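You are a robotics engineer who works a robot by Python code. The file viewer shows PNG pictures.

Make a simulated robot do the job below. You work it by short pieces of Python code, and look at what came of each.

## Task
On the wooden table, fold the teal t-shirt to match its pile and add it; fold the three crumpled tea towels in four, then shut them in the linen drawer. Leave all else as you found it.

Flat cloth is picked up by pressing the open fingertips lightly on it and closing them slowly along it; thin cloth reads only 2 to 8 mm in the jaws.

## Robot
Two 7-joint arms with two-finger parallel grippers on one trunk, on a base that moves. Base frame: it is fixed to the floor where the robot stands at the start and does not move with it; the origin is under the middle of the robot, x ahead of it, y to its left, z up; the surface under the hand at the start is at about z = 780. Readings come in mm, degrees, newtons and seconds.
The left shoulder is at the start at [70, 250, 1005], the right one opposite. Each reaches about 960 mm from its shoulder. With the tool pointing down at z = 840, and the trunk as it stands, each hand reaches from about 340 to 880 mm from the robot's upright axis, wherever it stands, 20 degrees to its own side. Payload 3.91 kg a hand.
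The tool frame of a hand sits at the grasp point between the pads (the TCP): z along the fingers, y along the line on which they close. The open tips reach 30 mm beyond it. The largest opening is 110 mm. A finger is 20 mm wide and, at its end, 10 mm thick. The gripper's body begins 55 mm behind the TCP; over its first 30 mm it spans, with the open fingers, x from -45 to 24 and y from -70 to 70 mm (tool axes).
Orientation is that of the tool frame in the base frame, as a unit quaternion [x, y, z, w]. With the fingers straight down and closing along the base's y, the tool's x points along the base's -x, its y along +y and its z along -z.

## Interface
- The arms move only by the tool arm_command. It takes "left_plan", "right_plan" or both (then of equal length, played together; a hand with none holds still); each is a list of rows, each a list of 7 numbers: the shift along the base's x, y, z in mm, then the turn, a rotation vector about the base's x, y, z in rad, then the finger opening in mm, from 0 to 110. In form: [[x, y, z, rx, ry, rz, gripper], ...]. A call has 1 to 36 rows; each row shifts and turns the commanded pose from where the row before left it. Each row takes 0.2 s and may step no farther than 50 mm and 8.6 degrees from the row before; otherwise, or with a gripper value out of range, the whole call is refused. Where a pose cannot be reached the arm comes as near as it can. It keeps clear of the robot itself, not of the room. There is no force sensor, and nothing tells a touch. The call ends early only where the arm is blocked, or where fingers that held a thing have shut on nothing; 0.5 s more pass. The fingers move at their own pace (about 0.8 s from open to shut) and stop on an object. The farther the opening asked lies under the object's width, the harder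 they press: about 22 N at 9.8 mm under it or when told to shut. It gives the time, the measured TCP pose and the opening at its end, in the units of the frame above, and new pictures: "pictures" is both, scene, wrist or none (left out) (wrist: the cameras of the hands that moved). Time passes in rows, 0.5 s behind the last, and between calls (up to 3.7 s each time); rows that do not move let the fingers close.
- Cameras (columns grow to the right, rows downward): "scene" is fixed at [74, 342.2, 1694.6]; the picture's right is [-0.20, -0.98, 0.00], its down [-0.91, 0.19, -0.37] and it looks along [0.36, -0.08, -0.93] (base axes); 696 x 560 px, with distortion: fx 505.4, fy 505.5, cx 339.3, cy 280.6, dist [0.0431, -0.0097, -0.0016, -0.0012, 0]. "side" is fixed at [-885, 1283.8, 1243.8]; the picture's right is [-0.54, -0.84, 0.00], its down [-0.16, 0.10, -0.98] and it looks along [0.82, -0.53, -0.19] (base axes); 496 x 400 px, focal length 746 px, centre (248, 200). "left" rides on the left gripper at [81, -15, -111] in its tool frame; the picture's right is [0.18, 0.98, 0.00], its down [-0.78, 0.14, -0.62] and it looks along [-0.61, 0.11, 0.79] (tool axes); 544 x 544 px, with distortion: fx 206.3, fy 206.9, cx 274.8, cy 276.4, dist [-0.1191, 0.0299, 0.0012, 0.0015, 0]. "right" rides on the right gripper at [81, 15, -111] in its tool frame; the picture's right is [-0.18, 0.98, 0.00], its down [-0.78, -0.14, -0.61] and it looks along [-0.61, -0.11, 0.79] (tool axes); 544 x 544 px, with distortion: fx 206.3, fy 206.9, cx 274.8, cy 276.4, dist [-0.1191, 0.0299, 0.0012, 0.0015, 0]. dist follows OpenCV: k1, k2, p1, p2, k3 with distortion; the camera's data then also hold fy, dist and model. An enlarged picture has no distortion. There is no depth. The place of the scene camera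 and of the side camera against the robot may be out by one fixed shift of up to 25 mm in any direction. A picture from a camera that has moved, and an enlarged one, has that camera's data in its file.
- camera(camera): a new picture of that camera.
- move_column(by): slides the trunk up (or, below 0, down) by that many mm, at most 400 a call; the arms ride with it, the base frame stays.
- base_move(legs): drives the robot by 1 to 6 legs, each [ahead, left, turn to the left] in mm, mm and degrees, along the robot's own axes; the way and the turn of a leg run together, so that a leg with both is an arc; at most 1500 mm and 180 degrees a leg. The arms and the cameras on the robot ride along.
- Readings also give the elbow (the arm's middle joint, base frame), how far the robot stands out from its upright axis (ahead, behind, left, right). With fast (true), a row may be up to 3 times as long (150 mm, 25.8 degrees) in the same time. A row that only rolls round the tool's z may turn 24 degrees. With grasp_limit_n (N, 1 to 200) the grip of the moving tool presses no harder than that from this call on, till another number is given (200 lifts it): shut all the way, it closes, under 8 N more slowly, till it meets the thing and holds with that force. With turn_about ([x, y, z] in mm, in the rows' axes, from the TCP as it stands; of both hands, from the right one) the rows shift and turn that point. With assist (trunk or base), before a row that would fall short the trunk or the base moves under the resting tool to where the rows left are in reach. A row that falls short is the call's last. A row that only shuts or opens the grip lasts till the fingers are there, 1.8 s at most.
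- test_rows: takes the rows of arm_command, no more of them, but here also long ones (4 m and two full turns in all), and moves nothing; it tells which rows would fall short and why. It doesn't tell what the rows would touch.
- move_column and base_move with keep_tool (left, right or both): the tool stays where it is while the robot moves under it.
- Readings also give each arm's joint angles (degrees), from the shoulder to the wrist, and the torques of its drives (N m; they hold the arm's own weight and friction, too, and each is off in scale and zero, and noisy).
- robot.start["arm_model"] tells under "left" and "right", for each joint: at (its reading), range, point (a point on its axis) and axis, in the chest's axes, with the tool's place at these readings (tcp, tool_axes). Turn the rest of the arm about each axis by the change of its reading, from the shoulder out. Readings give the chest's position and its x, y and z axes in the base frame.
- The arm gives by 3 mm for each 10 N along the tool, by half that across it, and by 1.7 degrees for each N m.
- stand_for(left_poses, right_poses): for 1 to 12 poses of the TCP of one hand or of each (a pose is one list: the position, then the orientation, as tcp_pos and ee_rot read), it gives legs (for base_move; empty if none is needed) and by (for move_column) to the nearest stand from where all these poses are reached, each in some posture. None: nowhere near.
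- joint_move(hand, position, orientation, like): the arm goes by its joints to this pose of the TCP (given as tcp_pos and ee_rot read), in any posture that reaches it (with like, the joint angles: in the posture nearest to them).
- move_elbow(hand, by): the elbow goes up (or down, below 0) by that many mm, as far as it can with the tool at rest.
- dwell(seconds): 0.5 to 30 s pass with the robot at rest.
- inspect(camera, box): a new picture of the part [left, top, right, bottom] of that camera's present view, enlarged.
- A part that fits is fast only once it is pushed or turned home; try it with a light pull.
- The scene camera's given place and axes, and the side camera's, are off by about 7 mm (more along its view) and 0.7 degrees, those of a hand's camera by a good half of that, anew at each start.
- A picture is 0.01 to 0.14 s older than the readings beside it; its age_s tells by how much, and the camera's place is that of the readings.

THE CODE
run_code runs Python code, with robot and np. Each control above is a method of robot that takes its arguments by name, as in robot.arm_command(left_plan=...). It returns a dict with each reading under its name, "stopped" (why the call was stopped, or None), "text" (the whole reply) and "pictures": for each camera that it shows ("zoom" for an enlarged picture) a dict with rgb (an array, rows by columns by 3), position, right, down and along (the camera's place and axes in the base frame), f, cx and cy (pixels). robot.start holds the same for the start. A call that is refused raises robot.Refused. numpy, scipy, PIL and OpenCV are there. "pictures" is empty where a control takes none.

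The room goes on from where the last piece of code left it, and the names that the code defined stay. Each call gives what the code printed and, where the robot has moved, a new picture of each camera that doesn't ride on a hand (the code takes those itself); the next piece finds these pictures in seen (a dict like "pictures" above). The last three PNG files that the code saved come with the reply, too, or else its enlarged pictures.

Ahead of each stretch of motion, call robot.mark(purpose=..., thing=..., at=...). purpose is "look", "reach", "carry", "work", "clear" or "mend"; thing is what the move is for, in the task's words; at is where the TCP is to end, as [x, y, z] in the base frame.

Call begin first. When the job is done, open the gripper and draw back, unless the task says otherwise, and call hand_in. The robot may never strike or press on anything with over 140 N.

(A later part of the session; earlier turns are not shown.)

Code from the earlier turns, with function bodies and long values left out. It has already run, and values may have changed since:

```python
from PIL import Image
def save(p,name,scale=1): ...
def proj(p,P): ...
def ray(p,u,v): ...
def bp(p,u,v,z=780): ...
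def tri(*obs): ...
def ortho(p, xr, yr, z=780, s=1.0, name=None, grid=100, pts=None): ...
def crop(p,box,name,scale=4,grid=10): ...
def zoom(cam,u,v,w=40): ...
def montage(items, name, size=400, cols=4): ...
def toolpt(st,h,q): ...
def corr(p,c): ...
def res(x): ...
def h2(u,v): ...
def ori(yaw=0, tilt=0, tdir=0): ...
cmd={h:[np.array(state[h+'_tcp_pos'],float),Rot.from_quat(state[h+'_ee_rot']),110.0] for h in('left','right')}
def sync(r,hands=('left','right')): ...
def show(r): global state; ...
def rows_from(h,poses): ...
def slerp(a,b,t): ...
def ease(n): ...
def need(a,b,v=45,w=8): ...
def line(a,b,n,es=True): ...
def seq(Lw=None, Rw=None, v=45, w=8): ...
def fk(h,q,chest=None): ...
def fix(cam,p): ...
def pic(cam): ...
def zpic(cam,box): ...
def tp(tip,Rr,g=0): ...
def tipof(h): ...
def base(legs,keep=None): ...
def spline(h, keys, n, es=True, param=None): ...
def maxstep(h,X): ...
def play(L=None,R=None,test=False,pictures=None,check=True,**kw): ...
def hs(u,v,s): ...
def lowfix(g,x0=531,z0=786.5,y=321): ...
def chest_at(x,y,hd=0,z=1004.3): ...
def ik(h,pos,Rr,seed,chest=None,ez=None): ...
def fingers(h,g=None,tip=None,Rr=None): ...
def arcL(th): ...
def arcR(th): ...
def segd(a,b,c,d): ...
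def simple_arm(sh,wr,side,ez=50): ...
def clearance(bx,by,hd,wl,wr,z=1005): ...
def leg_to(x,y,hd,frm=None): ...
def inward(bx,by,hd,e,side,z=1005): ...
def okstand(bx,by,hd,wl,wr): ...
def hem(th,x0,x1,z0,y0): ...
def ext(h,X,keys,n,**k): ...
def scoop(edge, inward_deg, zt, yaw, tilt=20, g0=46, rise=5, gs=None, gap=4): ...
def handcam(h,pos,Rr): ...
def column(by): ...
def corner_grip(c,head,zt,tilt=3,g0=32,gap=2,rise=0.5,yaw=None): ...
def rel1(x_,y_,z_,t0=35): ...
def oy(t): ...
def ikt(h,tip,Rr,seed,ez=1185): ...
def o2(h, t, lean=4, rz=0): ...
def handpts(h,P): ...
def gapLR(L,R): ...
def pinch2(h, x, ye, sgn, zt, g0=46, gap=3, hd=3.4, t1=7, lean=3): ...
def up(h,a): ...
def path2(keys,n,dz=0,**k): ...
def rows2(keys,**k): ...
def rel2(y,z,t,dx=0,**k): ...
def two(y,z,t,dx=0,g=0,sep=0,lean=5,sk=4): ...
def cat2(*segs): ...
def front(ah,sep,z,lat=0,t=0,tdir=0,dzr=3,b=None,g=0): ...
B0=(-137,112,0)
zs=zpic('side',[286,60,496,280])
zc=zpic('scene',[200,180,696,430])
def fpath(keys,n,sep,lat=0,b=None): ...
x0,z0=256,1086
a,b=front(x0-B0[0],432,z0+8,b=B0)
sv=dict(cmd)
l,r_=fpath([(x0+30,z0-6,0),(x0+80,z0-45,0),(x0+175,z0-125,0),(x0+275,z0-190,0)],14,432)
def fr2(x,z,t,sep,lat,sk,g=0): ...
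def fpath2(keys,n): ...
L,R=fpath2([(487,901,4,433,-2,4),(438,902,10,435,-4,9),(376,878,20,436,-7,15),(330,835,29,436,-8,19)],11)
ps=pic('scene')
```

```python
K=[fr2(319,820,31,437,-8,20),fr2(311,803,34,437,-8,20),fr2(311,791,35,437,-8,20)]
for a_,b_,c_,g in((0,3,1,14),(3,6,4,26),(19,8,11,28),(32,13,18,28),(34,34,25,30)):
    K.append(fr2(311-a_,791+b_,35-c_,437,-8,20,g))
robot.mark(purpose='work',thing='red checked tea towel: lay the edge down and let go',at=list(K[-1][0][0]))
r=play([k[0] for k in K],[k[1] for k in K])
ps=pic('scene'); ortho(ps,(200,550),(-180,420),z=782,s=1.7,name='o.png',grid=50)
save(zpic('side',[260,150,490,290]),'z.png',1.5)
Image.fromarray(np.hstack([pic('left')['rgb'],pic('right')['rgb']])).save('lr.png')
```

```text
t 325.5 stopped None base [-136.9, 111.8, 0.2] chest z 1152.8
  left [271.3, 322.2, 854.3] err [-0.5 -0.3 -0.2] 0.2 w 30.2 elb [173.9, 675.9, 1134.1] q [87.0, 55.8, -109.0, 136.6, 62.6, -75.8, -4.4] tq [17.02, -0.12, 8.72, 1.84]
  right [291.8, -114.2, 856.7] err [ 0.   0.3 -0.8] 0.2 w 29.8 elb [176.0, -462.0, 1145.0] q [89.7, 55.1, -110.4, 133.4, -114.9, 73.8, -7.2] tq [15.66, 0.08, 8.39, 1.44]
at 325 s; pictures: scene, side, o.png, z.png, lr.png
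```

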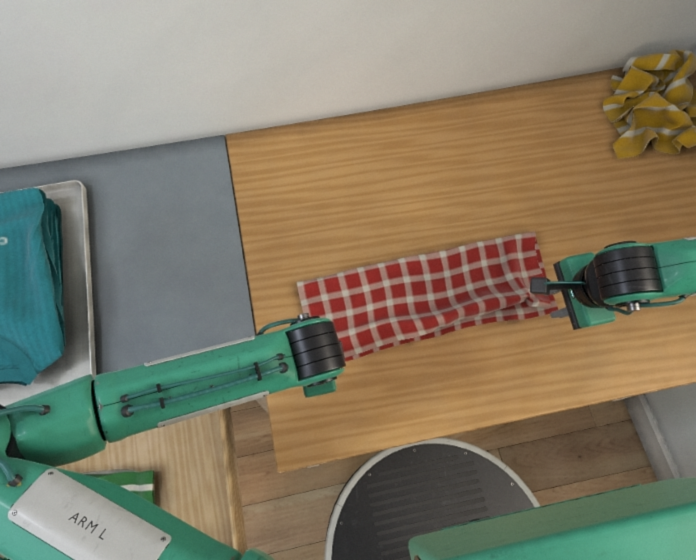

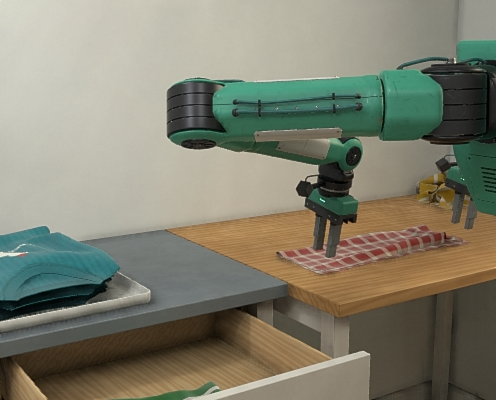

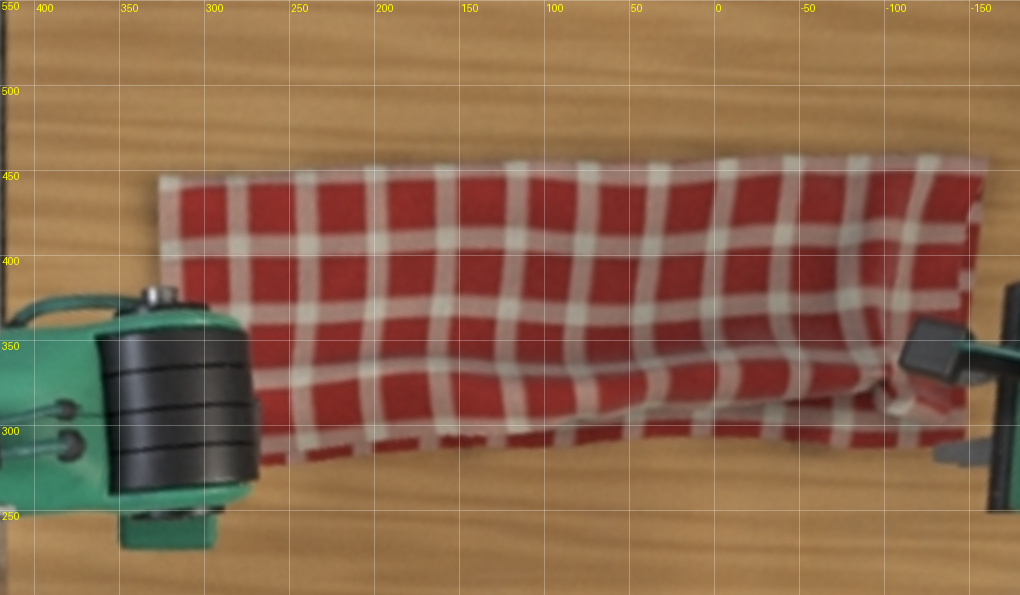

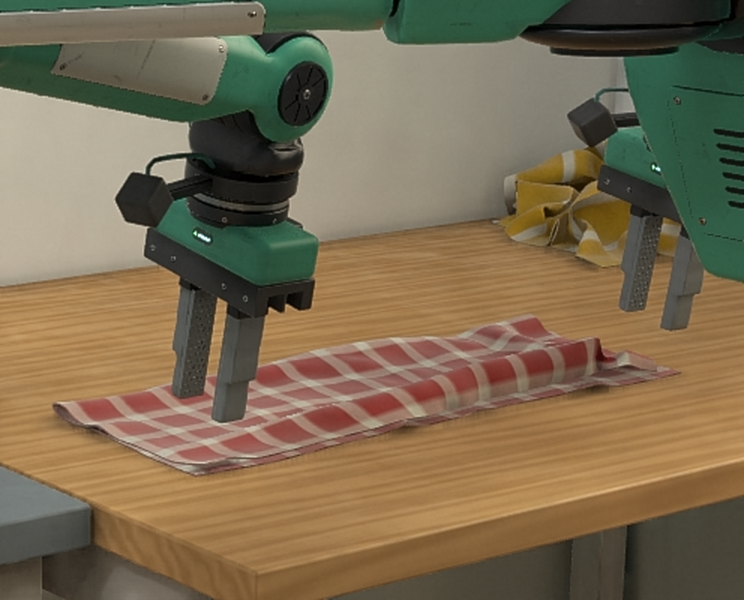

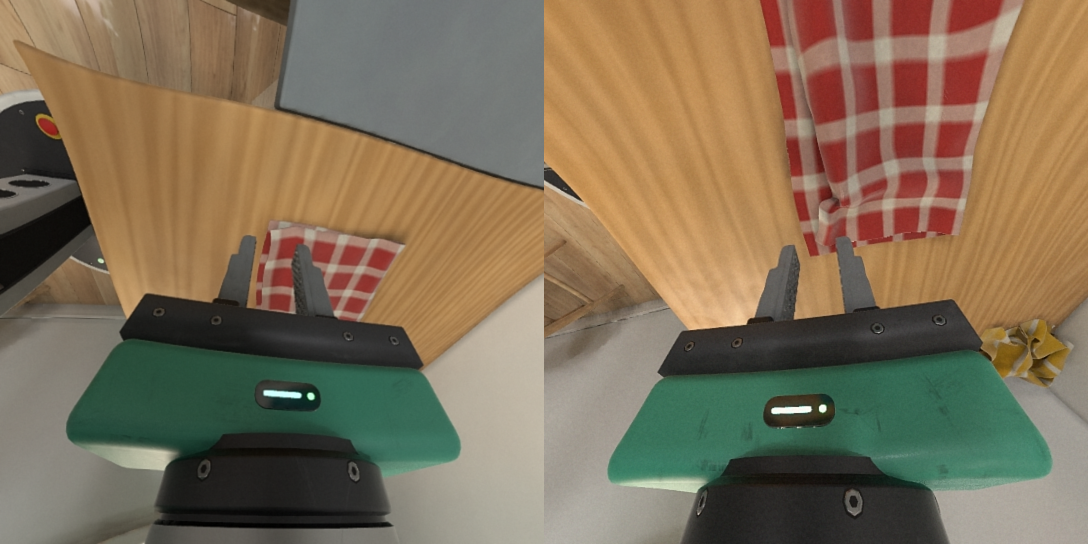

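```python
aL,cL=pinch2('left',436,327,-1,776.3,g0=50); aR,cR=pinch2('right',295,329,-1,779.8,g0=50)
L=spline('left',[tp([340,318,850],ori(-120),38),aL(50,42)],14); L+= [L[-1]]*2
R=spline('right',[tp([285,0,862],ori(-55),38),tp([280,170,855],ori(-12),46),aR(50,42)],16)
print(gapLR(L,R),maxstep('left',L),maxstep('right',R))
assert min(gapLR(L,R))>45
robot.mark(purpose='reach',thing='red checked tea towel (both corners of one end)',at=list(aL(50)[0]))
r=play(L,R)
pl=pic('left'); pr=pic('right')
ortho(pl,(370,490),(240,370),z=783,s=4.5,name='ol.png',grid=20,pts=fingers('left')); ortho(pr,(240,360),(240,370),z=783,s=4.5,name='or.png',grid=20,pts=fingers('right'))
```

```text
[283, 262, 243, 228, 210, 179, 153, 132, 115, 84, 62, 59, 67, 63, 64, 60] (np.float64(18.1), np.float64(7.0)) (np.float64(41.4), np.float64(7.0))
t 329.6 stopped None base [-136.8, 111.8, 0.2] chest z 1151.7
  left [437.0, 307.7, 849.2] err [-0.6  1.  -0.4] 0.2 w 49.9 elb [241.9, 611.0, 1144.9] q [89.8, 42.4, -106.3, 100.8, 90.9, -72.5, -122.2] tq [24.64, -0.03, 11.1, 0.48]
  right [293.4, 310.4, 852.3] err [-0.   1.7 -0.8] 0.3 w 49.7 elb [318.1, -37.0, 1136.9] q [88.6, -12.9, -104.8, 86.5, -93.4, 79.2, -79.6] tq [21.63, 0.48, 10.63, 0.17]
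at 330 s; pictures: scene, side, ol.png, or.png
```

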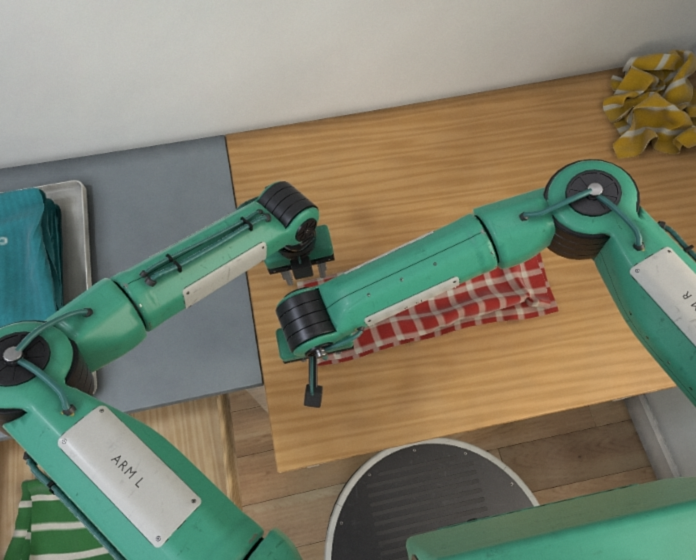

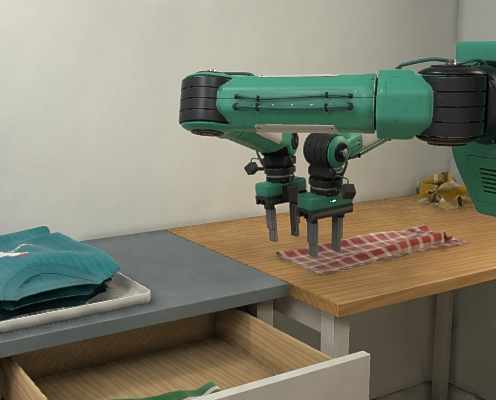

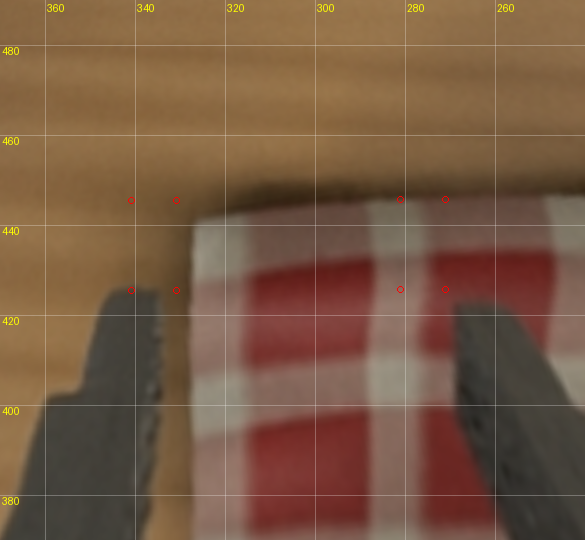

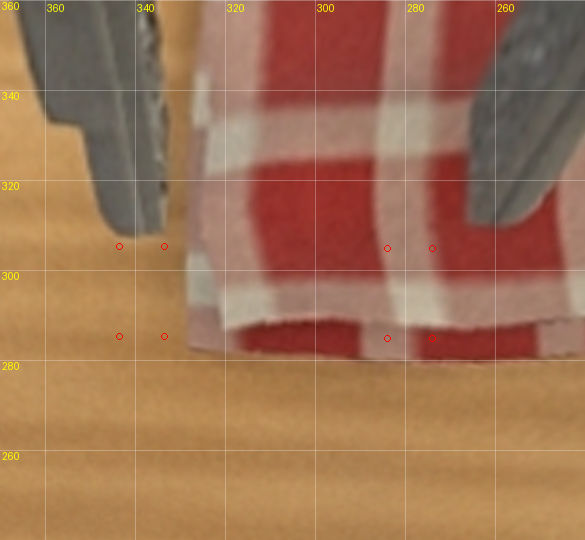

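```python
aL,cL=pinch2('left',434,326.5,-1,776.3,g0=50,hd=3.2); aR,cR=pinch2('right',297,327.5,-1,779.8,g0=50,hd=3.2)
L=line(cmd['left'],aL(50,7),3)+[aL(50,2),aL(50)]; R=line(cmd['right'],aR(50,7),3)+[aR(50,2),aR(50)]
r=play(L+cL,R+cR)
ims=[zpic('left',[180,150,380,350])['rgb'],zpic('right',[180,150,380,350])['rgb']]
Image.fromarray(np.hstack(ims)).save('lr.png'); save(zpic('side',[265,205,365,285]),'z.png')
```

```text
t 332.9 stopped None base [-136.8, 111.8, 0.2] chest z 1154.8
  left [434.9, 294.7, 810.1] err [-0.7  2.5  2.8] 0.3 w 8.9 elb [244.8, 605.0, 1121.1] q [84.8, 41.3, -106.1, 98.5, 89.1, -67.2, -123.0] tq [21.96, -0.94, 9.63, 1.14]
  right [294.7, 295.4, 814.0] err [-0.7  2.2  3.2] 0.3 w 6.7 elb [316.2, -34.1, 1120.0] q [85.7, -13.3, -108.8, 84.4, -94.6, 79.0, -80.7] tq [18.13, 0.45, 5.29, -0.88]
at 333 s; pictures: scene, side, lr.png, z.png
```

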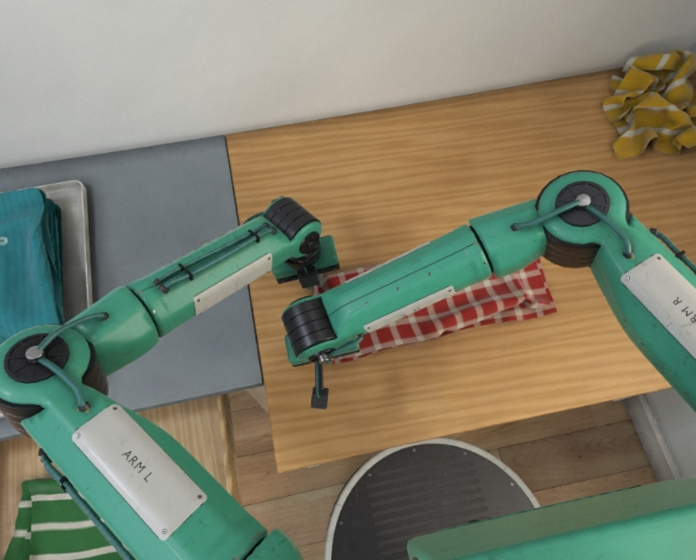

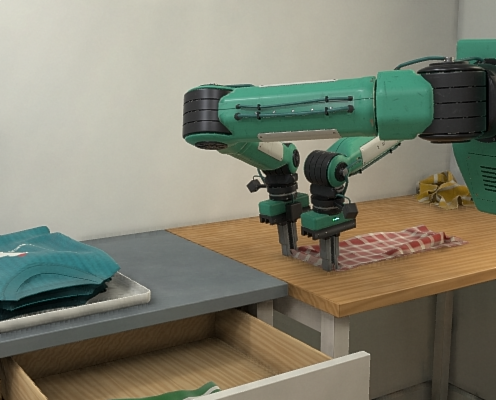

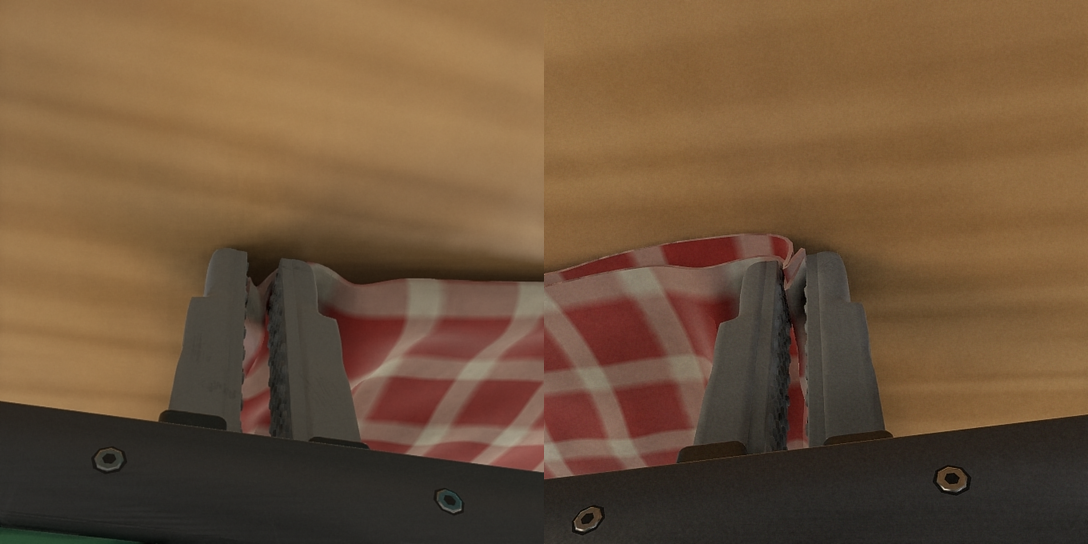

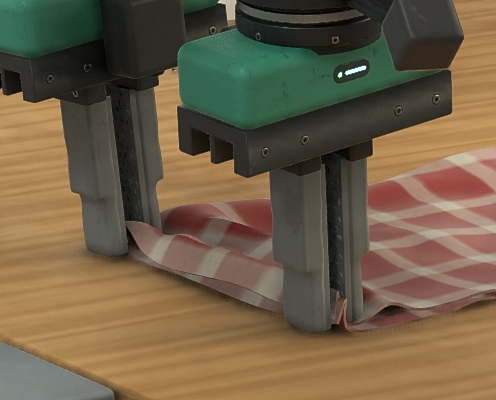

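```python
XL,XR=434,297
def two(y,z,t,dx=0,g=0,sep=0,lean=3,sk=0):
    return tp([XL+dx+sep/2,y+sk,z],o2('left',t,lean),g),tp([XR+dx-sep/2,y-sk,z+3],o2('right',t,lean),g)
a,b=two(280,828,-7)
robot.mark(purpose='work',thing='red checked tea towel: second fold',at=list(a[0]))
r=play(line(cmd['left'],a,4),line(cmd['right'],b,4))
ims=[zpic('left',[150,120,410,380])['rgb'],zpic('right',[150,120,410,380])['rgb']]
Image.fromarray(np.hstack(ims)).save('lr.png'); save(zpic('side',[265,195,375,285]),'z.png',1.4)
```

```text
t 334.8 stopped None base [-136.8, 111.8, 0.2] chest z 1155.0
  left [434.8, 283.9, 856.6] err [-0.8  0.2 -1.1] 0.1 w 8.4 elb [245.1, 607.1, 1140.0] q [88.0, 41.7, -103.3, 101.0, 91.8, -71.4, -121.4] tq [25.08, 0.09, 11.18, 0.77]
  right [295.7, 284.6, 860.1] err [ 0.3  0.9 -0.6] 0.2 w 6.0 elb [321.0, -48.9, 1148.9] q [89.8, -11.0, -105.4, 88.7, -91.8, 81.9, -80.0] tq [22.07, -0.25, 10.76, -1.07]
at 335 s; pictures: scene, side, lr.png, z.png
```

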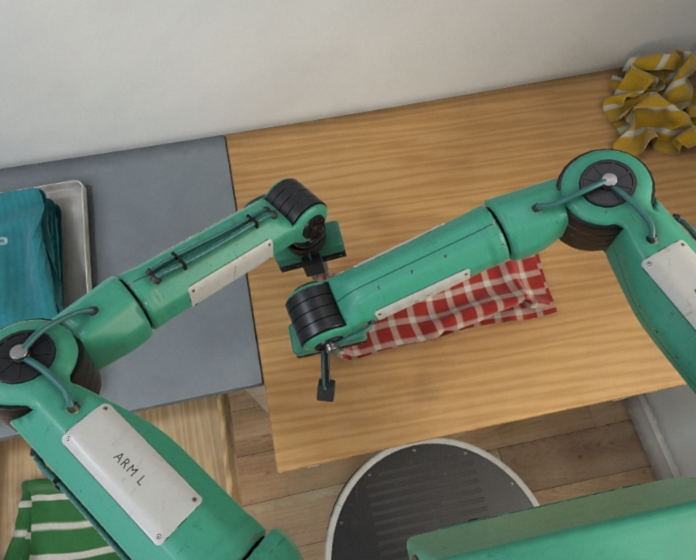

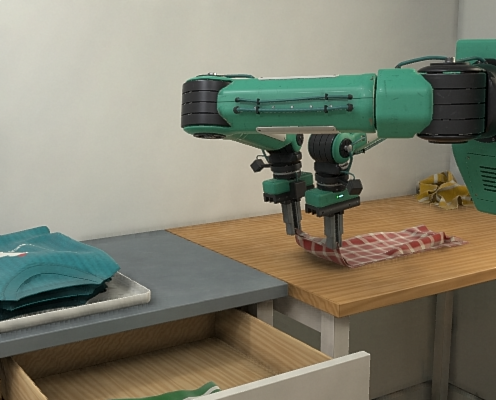

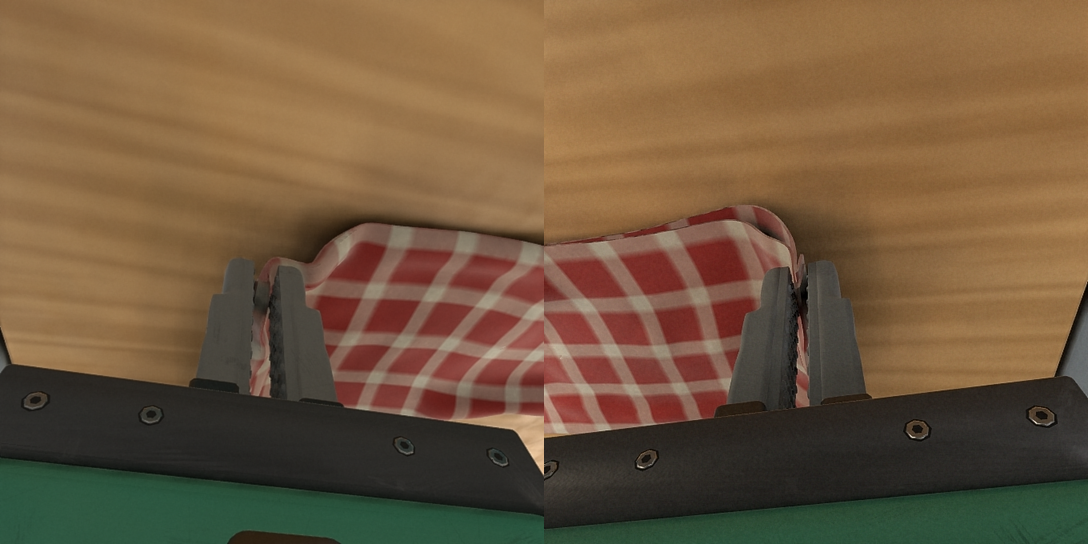

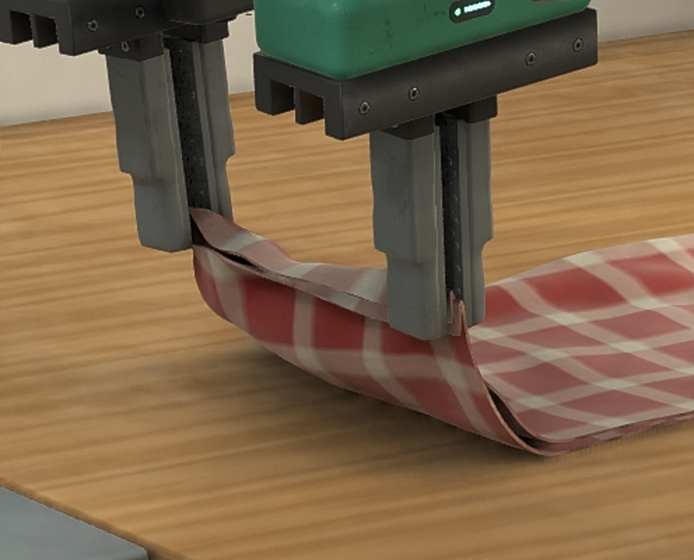

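```python
L,R=path2([(215,905,-4,1),(128,962,0,4)],8)
robot.mark(purpose='work',thing='red checked tea towel: second fold',at=list(two(-108,828,16,9)[0][0]))
play(L,R)
base([[0,-75,0]])
L,R=path2([(-20,932,6,7),(-80,875,12,9),(-108,828,15,10)],9)
r=play(L,R)
pl=pic('left'); pr=pic('right')
ortho(pl,(260,490),(-200,130),z=784,s=2.6,name='ol.png',grid=20,pts=fingers('left')); ortho(pr,(260,490),(-200,130),z=784,s=2.6,name='or.png',grid=20,pts=fingers('right'))
save(zpic('side',[360,180,490,280]),'z.png',1.4)
```

```text
t 337.0 stopped None base [-136.9, 111.8, 0.2] chest z 1148.6
  left [439.0, 128.3, 992.0] err [-0.6  0.3  0. ] 0.5 w 8.4 elb [310.9, 473.9, 1209.1] q [99.4, 20.1, -97.1, 93.0, 101.2, -86.2, -108.3] tq [27.49, 0.53, 12.15, -0.66]
  right [299.1, 128.8, 994.6] err [-0.3  0.8 -0.4] 0.3 w 6.0 elb [315.1, -240.0, 1218.9] q [100.5, 16.6, -94.3, 115.3, -84.5, 84.9, -81.8] tq [22.28, 0.44, 9.79, -1.47]
t 338.7 stopped None base [-136.6, 33.5, -0.4] chest z 1148.5
  left [439.1, 51.7, 991.8] err [0. 0. 0.] 0.0 w 8.4 elb [312.1, 397.0, 1209.0] q [99.4, 20.0, -97.1, 92.8, 101.3, -86.5, -108.2] tq [27.28, 0.48, 11.86, -0.88]
  right [298.8, 52.7, 994.5] err [0. 0. 0.] 0.0 w 6.0 elb [314.0, -315.9, 1218.0] q [100.5, 16.6, -94.3, 115.3, -84.5, 84.9, -81.7] tq [21.63, 1.28, 9.8, -1.54]
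t 341.5 stopped None base [-136.7, 33.6, -0.4] chest z 1150.5
  left [445.6, -116.3, 856.8] err [ 0.1 -0.5 -0.1] 0.2 w 2.9 elb [317.8, 169.9, 1133.9] q [88.3, -13.1, -106.5, 58.7, 95.1, -90.5, -108.6] tq [29.48, -0.26, 9.31, -1.16]
  right [305.8, -117.6, 859.6] err [ 0.3 -1.8 -0.3] 0.2 w 5.8 elb [200.1, -515.8, 1118.9] q [84.1, 50.2, -102.0, 127.1, -103.3, 64.2, -101.9] tq [18.04, 0.75, 8.78, 1.38]
at 342 s; pictures: scene, side, ol.png, or.png, z.png
```

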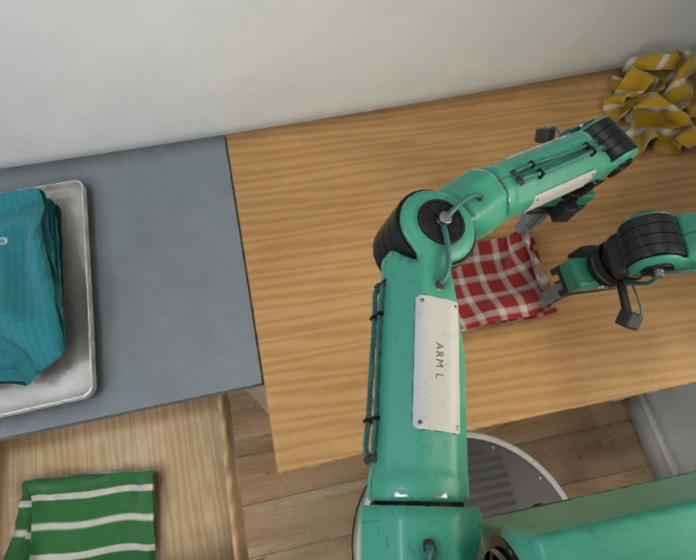

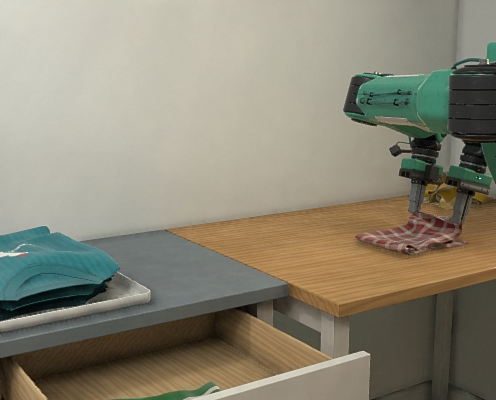

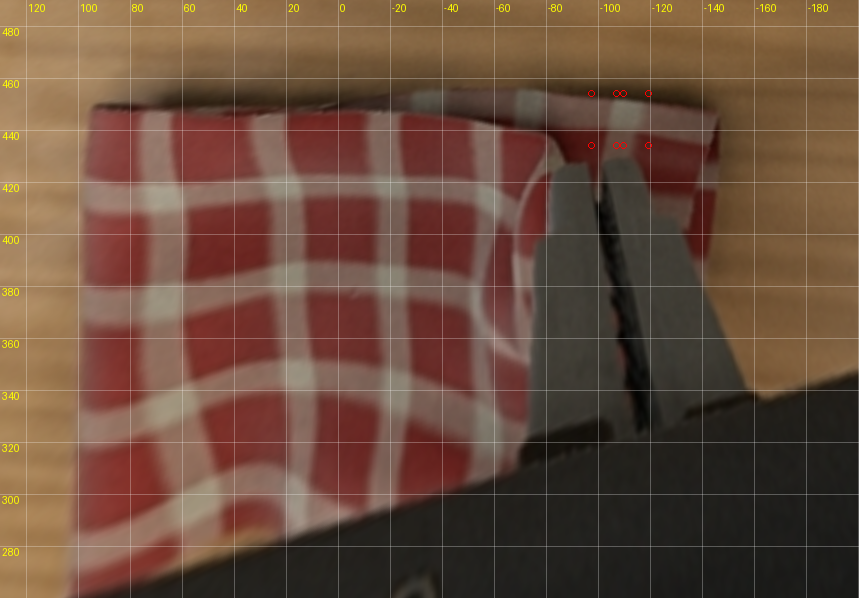

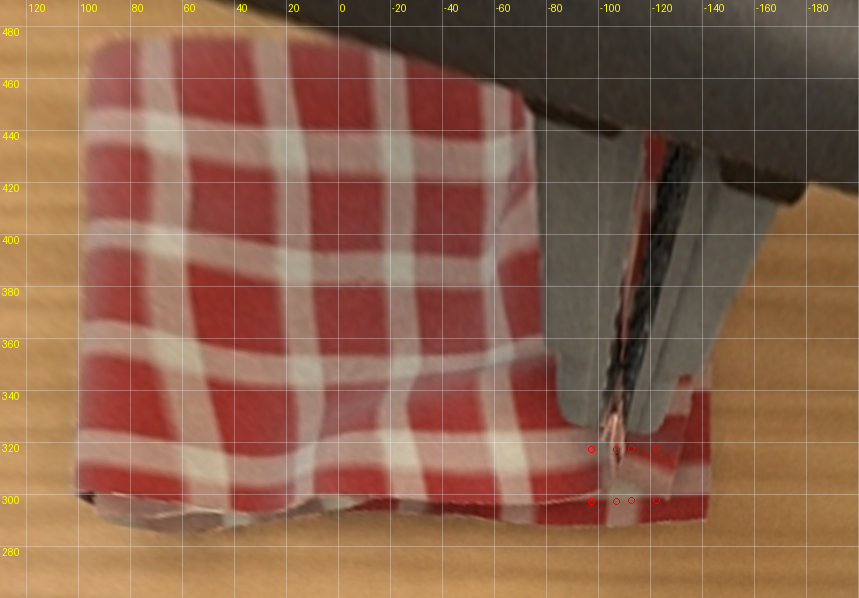

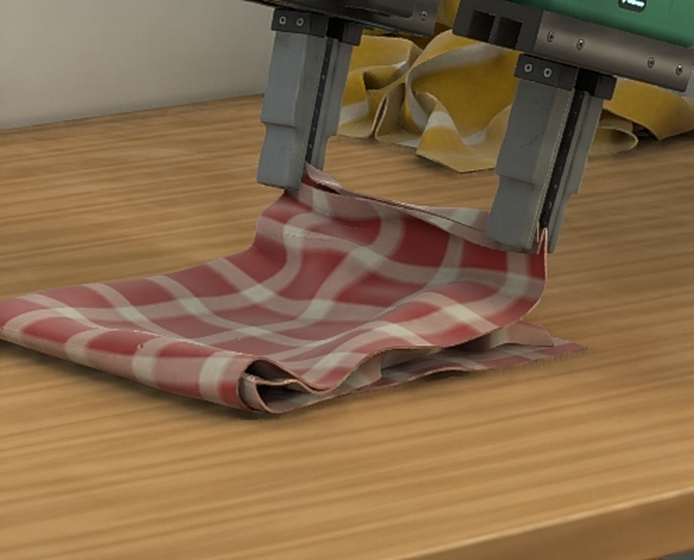

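```python
L,R=rows2([(-116,817,19,9),(-124,804,23,8),(-128,794,25,8)])
l2,r2=rows2([(-128-a_,794+b_,25-c_,8,g) for a_,b_,c_,g in((0,2,1,14),(4,5,4,26),(18,6,10,28),(30,10,15,28),(32,34,20,30))]); L+=l2; R+=r2
robot.mark(purpose='work',thing='red checked tea towel: lay the edge down and let go',at=list(L[-1][0]))
r=play(L,R)
pl=pic('left'); pr=pic('right')
ortho(pl,(260,490),(-200,130),z=788,s=2.6,name='ol.png',grid=20); ortho(pr,(260,490),(-200,130),z=788,s=2.6,name='or.png',grid=20)
save(zpic('side',[350,180,490,280]),'z.png',1.4)
```

```text
t 343.7 stopped None base [-136.7, 33.6, -0.4] chest z 1148.9
  left [443.2, -162.5, 858.2] err [-0.4  0.1  0.4] 0.2 w 29.8 elb [309.0, 165.1, 1073.0] q [78.4, -13.7, -88.8, 56.9, 79.4, -92.6, -109.3] tq [28.4, -2.89, 9.34, 0.79]
  right [303.7, -164.3, 860.7] err [ 0.3 -1.7 -0.1] 0.2 w 28.3 elb [188.0, -527.0, 1132.0] q [87.3, 52.8, -104.4, 128.2, -103.8, 72.4, -102.8] tq [17.28, 0.23, 7.97, 2.05]
at 344 s; pictures: scene, side, ol.png, or.png, z.png
```

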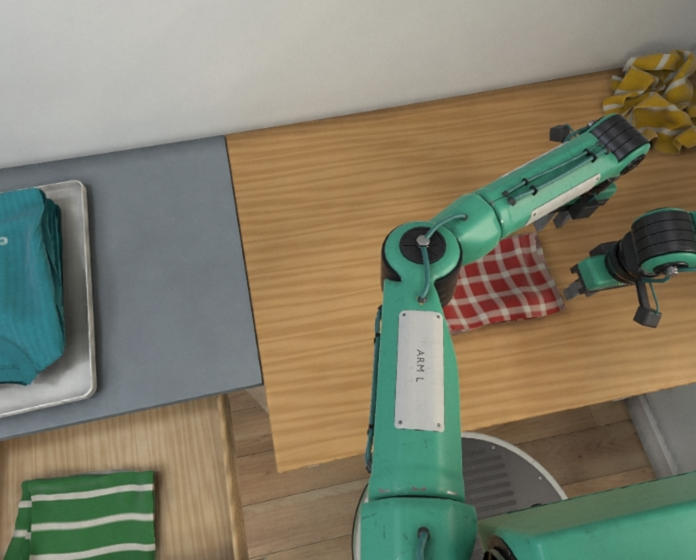

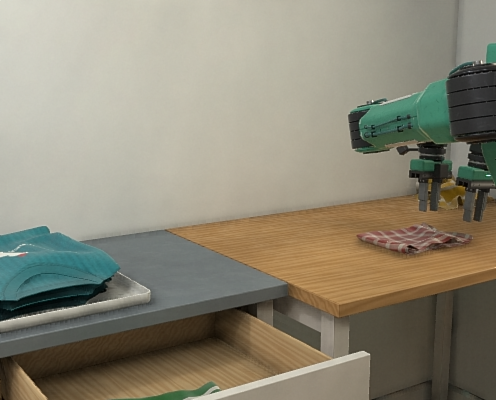

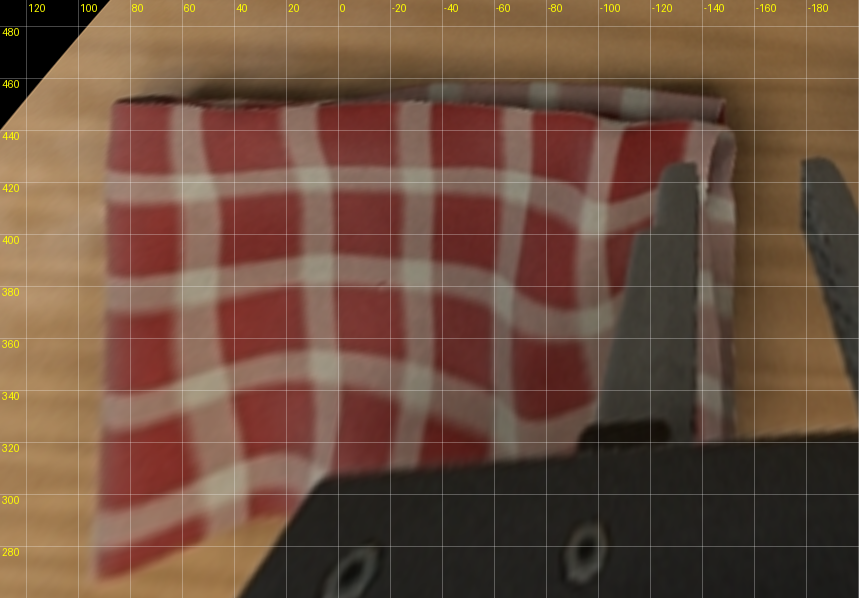

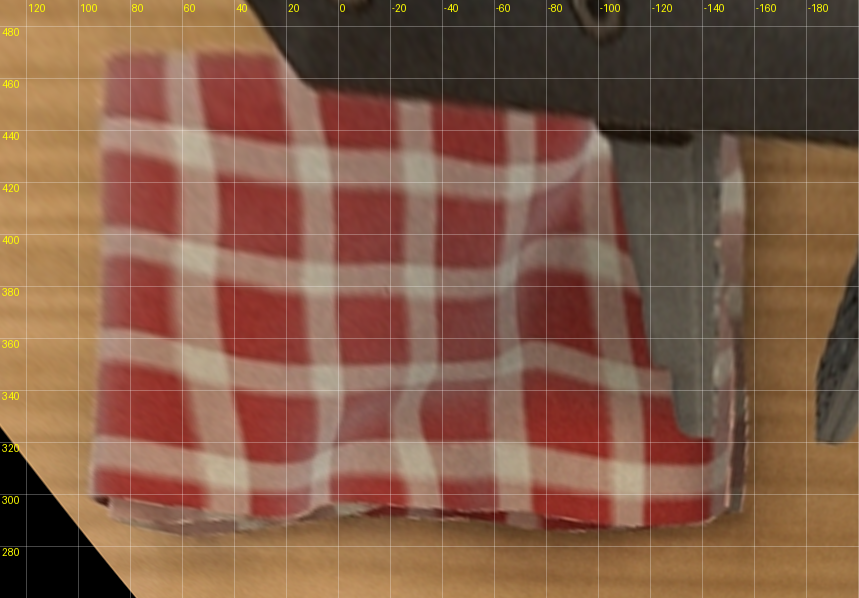

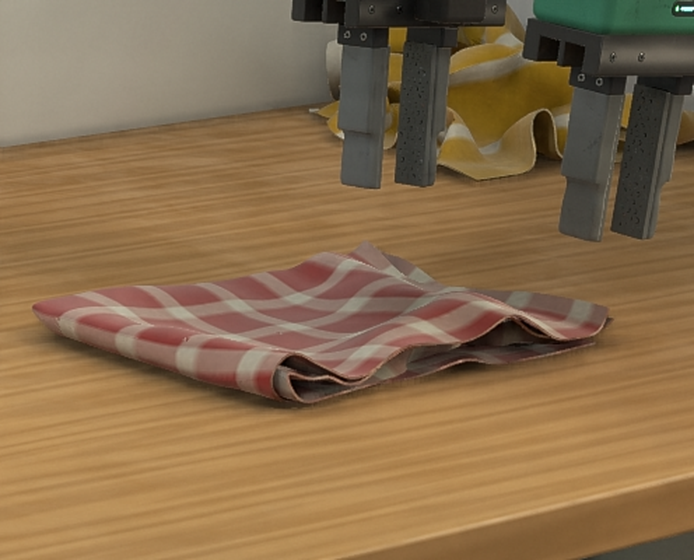

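```python
aL,cL=pinch2('left',437,90,-1,776.3,g0=54,hd=6,t1=13,lean=3); aR,cR=pinch2('right',305,93,-1,779.8,g0=54,hd=6,t1=13,lean=3)
m=two(-70,852,0,6,42)
L=spline('left',[m[0],aL(54,50)],9); R=spline('right',[m[1],aR(54,50)],9); print(gapLR(L,R))
robot.mark(purpose='reach',thing='folded red tea towel',at=list(aL(54)[0]))
r=play(L,R)
pr=pic('right'); pl=pic('left')
ortho(pr,(250,390),(0,130),z=788,s=4,name='or.png',grid=20,pts=fingers('right')); ortho(pl,(360,500),(0,130),z=788,s=4,name='ol.png',grid=20,pts=fingers('left'))
```

```text
[56, 56, 56, 56, 55, 54, 53, 51, 51]
t 346.7 stopped None base [-136.6, 33.6, -0.4] chest z 1148.6
  left [438.4, 68.5, 859.6] err [-0.2 -0.4  0.6] 0.4 w 52.8 elb [295.0, 425.1, 1055.9] q [75.3, 24.2, -84.8, 94.1, 80.8, -86.1, -110.8] tq [26.55, 0.58, 11.5, 1.62]
  right [303.6, 71.7, 862.6] err [ 0.2 -0.2  0.1] 0.2 w 53.0 elb [328.1, -272.0, 1128.0] q [87.6, 10.1, -102.3, 108.8, -98.9, 84.6, -80.2] tq [23.02, 0.83, 9.92, 1.0]
at 347 s; pictures: scene, side, or.png, ol.png
```

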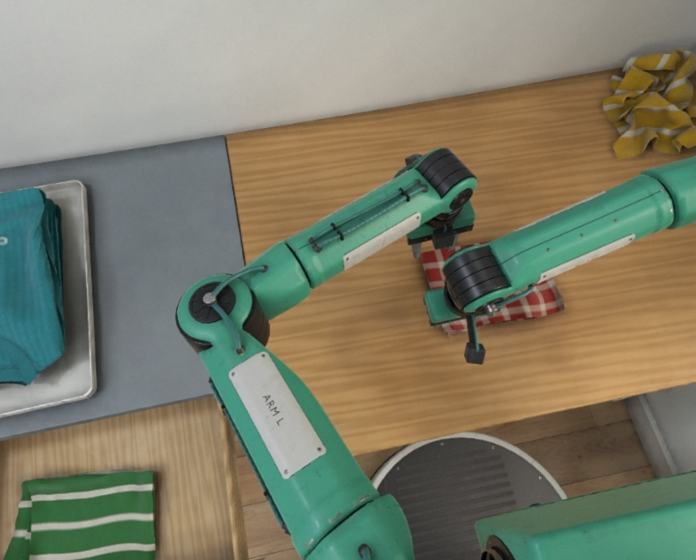

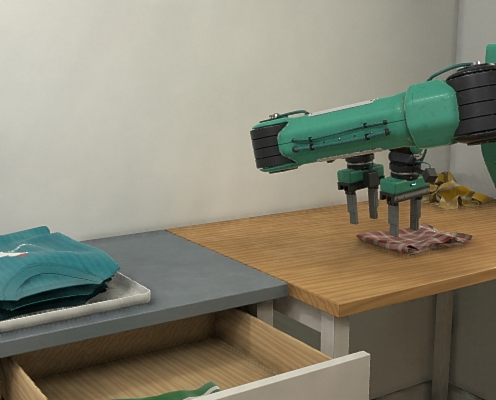

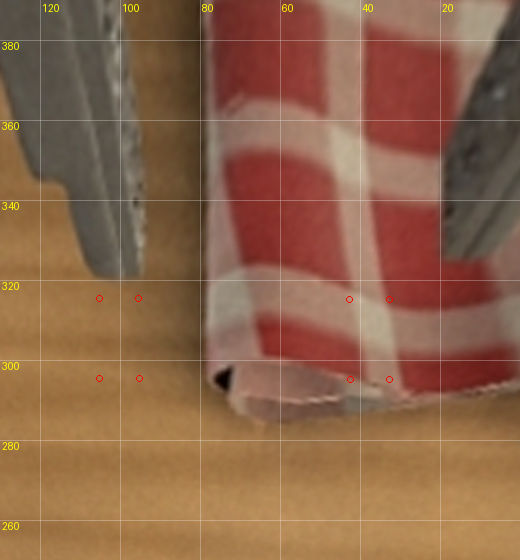

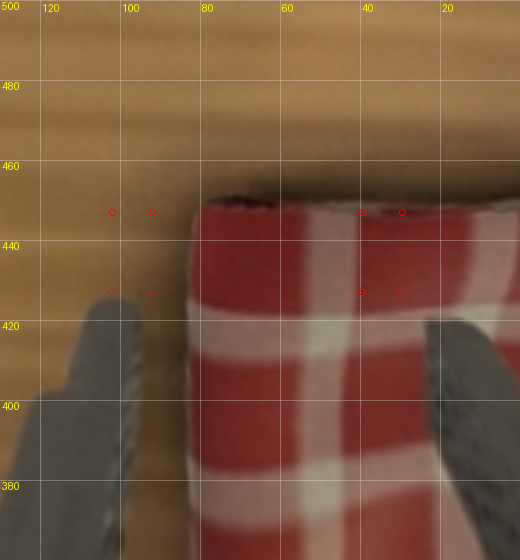

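```python
aL,cL=pinch2('left',438,83,-1,776.3,g0=54,hd=6,t1=13,lean=3); aR,cR=pinch2('right',307,80,-1,779.8,g0=54,hd=6,t1=13,lean=3)
L=line(cmd['left'],aL(54,8),4)+[aL(54,2),aL(54)]; R=line(cmd['right'],aR(54,8),4)+[aR(54,2),aR(54)]
r=play(L+cL,R+cR)
ims=[zpic('left',[180,150,380,350])['rgb'],zpic('right',[180,150,380,350])['rgb']]
Image.fromarray(np.hstack(ims)).save('lr.png'); save(zpic('side',[350,190,460,275]),'z.png')
```

```text
t 354.4 stopped None base [-136.6, 33.6, -0.4] chest z 1148.5
  left [439.1, 50.2, 811.5] err [-0.4  1.9  3.2] 0.4 w 7.2 elb [284.2, 422.9, 1018.1] q [69.1, 24.0, -83.7, 91.4, 78.7, -77.6, -113.7] tq [23.79, -2.01, 9.28, 2.18]
  right [305.8, 47.3, 816.2] err [0.3 2.  4.4] 0.2 w 9.4 elb [328.3, -264.0, 1110.1] q [85.3, 8.9, -107.7, 105.8, -101.0, 86.9, -80.8] tq [18.09, 0.82, 5.08, 0.55]
at 354 s; pictures: scene, side, lr.png, z.png
```

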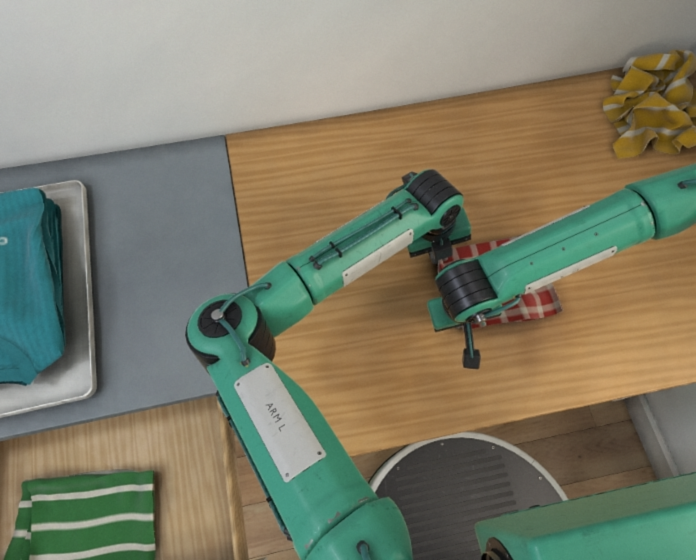

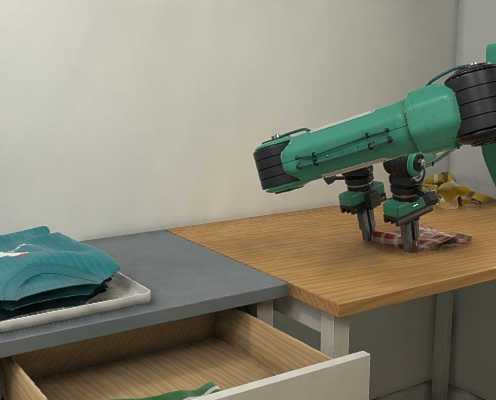

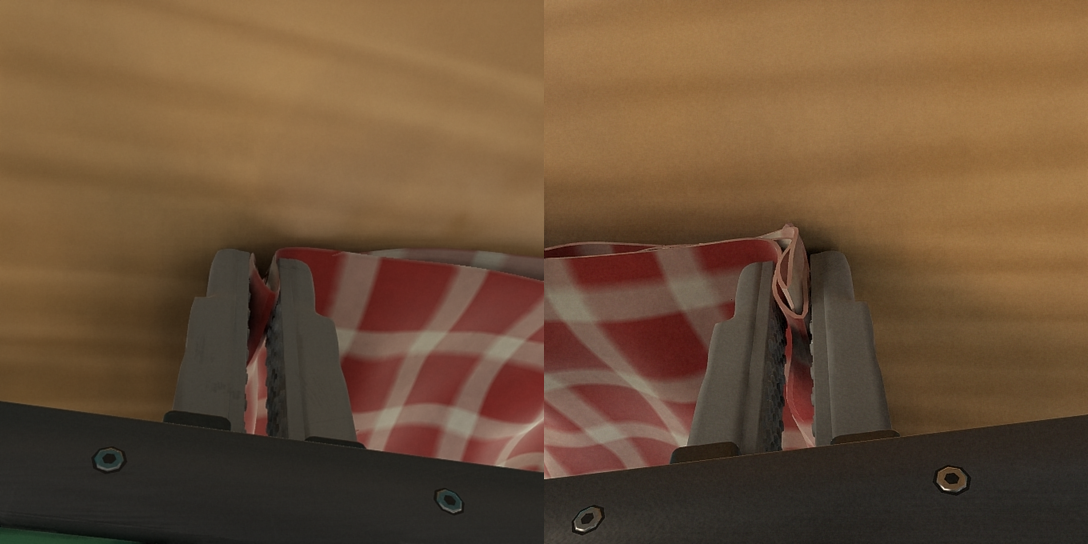

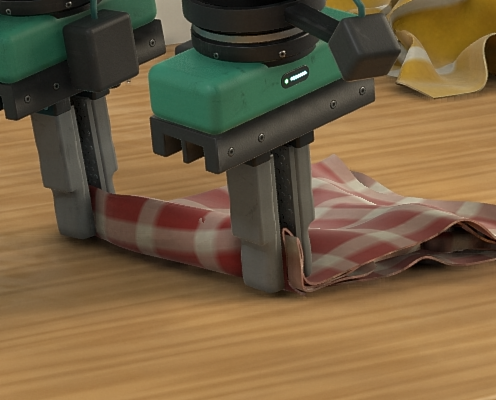

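```python
XL,XR=438,307
L,R=path2([(20,850,-8),(-80,950,-3),(-185,1020,0)],12); print(maxstep('left',L))
robot.mark(purpose='carry',thing='folded red tea towel to the linen drawer',at=list(L[-1][0]))
r=play(L,R)
save(zpic('side',[330,70,496,280]),'z.png',1.3)
Image.fromarray(np.hstack([pic('left')['rgb'],pic('right')['rgb']])).save('lr.png')
dy=33.6-672
keys=[(452,875,0),(520,858,-4),(610,815,-8),(680,745,-12),(740,705,-12),(885,690,-10),(905,700,-5),(905,800,0)]
L,R=path2([(y+dy,z,t) for y,z,t in keys],30); play(L,R,test=True)
```

```text
(np.float64(32.8), np.float64(2.1))
t 358.0 stopped None base [-136.6, 33.6, -0.4] chest z 1147.8
  left [438.8, -185.8, 1050.8] err [-0.8 -0.8  0.8] 0.3 w 6.7 elb [313.0, 156.0, 1175.0] q [93.4, -15.1, -78.3, 56.8, 89.4, -101.8, -107.3] tq [28.63, 0.52, 9.41, 0.2]
  right [305.7, -186.6, 1052.8] err [ 0.3 -1.6 -0.2] 0.4 w 5.5 elb [173.1, -533.9, 1208.9] q [104.1, 54.3, -88.8, 128.3, -79.1, 94.0, -105.7] tq [16.07, -1.4, 8.91, -1.94]
every row is in reach
at 359 s; pictures: scene, side, z.png, lr.png
```

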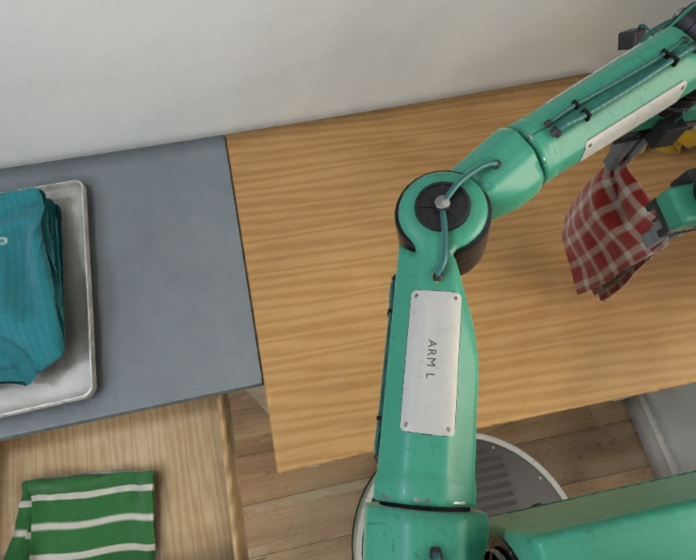

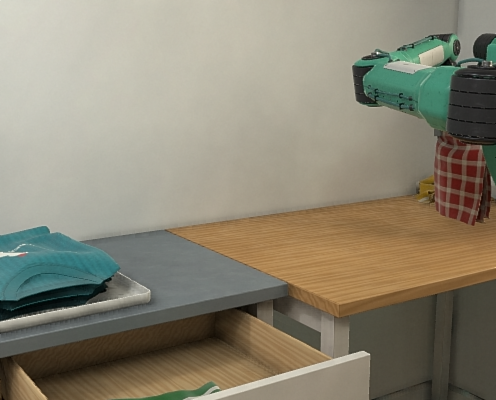

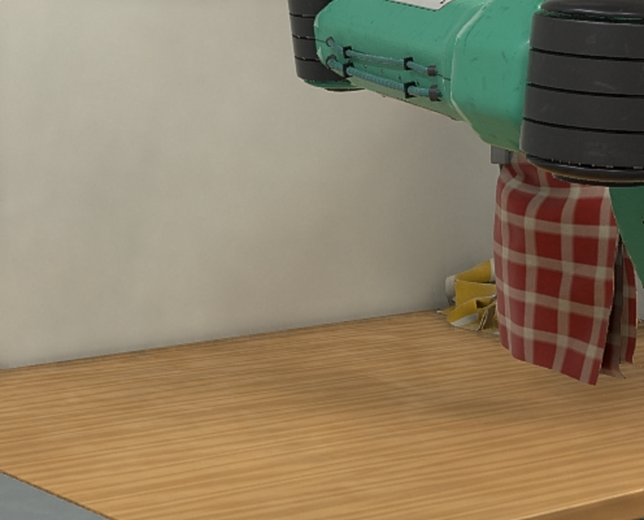

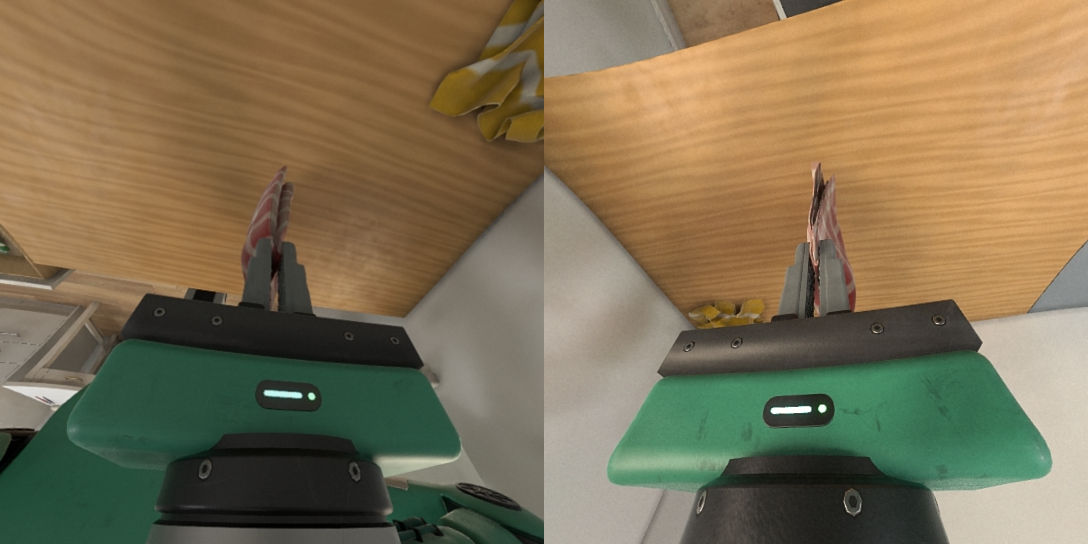

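```python
l1=leg_to(-340,330,0); l2=leg_to(-398,672,0,frm=(-340,330,0))
robot.mark(purpose='carry',thing='folded red tea towel to the linen drawer',at=[175,455,1050])
r=base([l1,l2])
pr=pic('right'); pl=pic('left')
ortho(pr,(-120,320),(380,1000),z=723,s=1.5,name='or.png',grid=50,pts=fingers('right')); ortho(pl,(-120,320),(380,1000),z=723,s=1.5,name='ol.png',grid=50,pts=fingers('left'))
```

```text
t 363.4 stopped None base [-400.4, 670.8, 0.1] chest z 1147.9
  left [175.0, 460.8, 1050.4] err [0. 0. 0.] 0.0 w 6.7 elb [47.0, 801.1, 1175.0] q [93.4, -15.1, -78.3, 56.8, 89.4, -101.8, -107.3] tq [28.28, -0.03, 9.22, 0.77]
  right [41.3, 459.2, 1053.0] err [0. 0. 0.] 0.0 w 5.5 elb [-89.0, 109.9, 1209.0] q [104.1, 54.3, -88.8, 128.3, -79.1, 94.0, -105.7] tq [17.06, -1.67, 7.93, -2.12]
at 363 s; pictures: scene, side, or.png, ol.png
```

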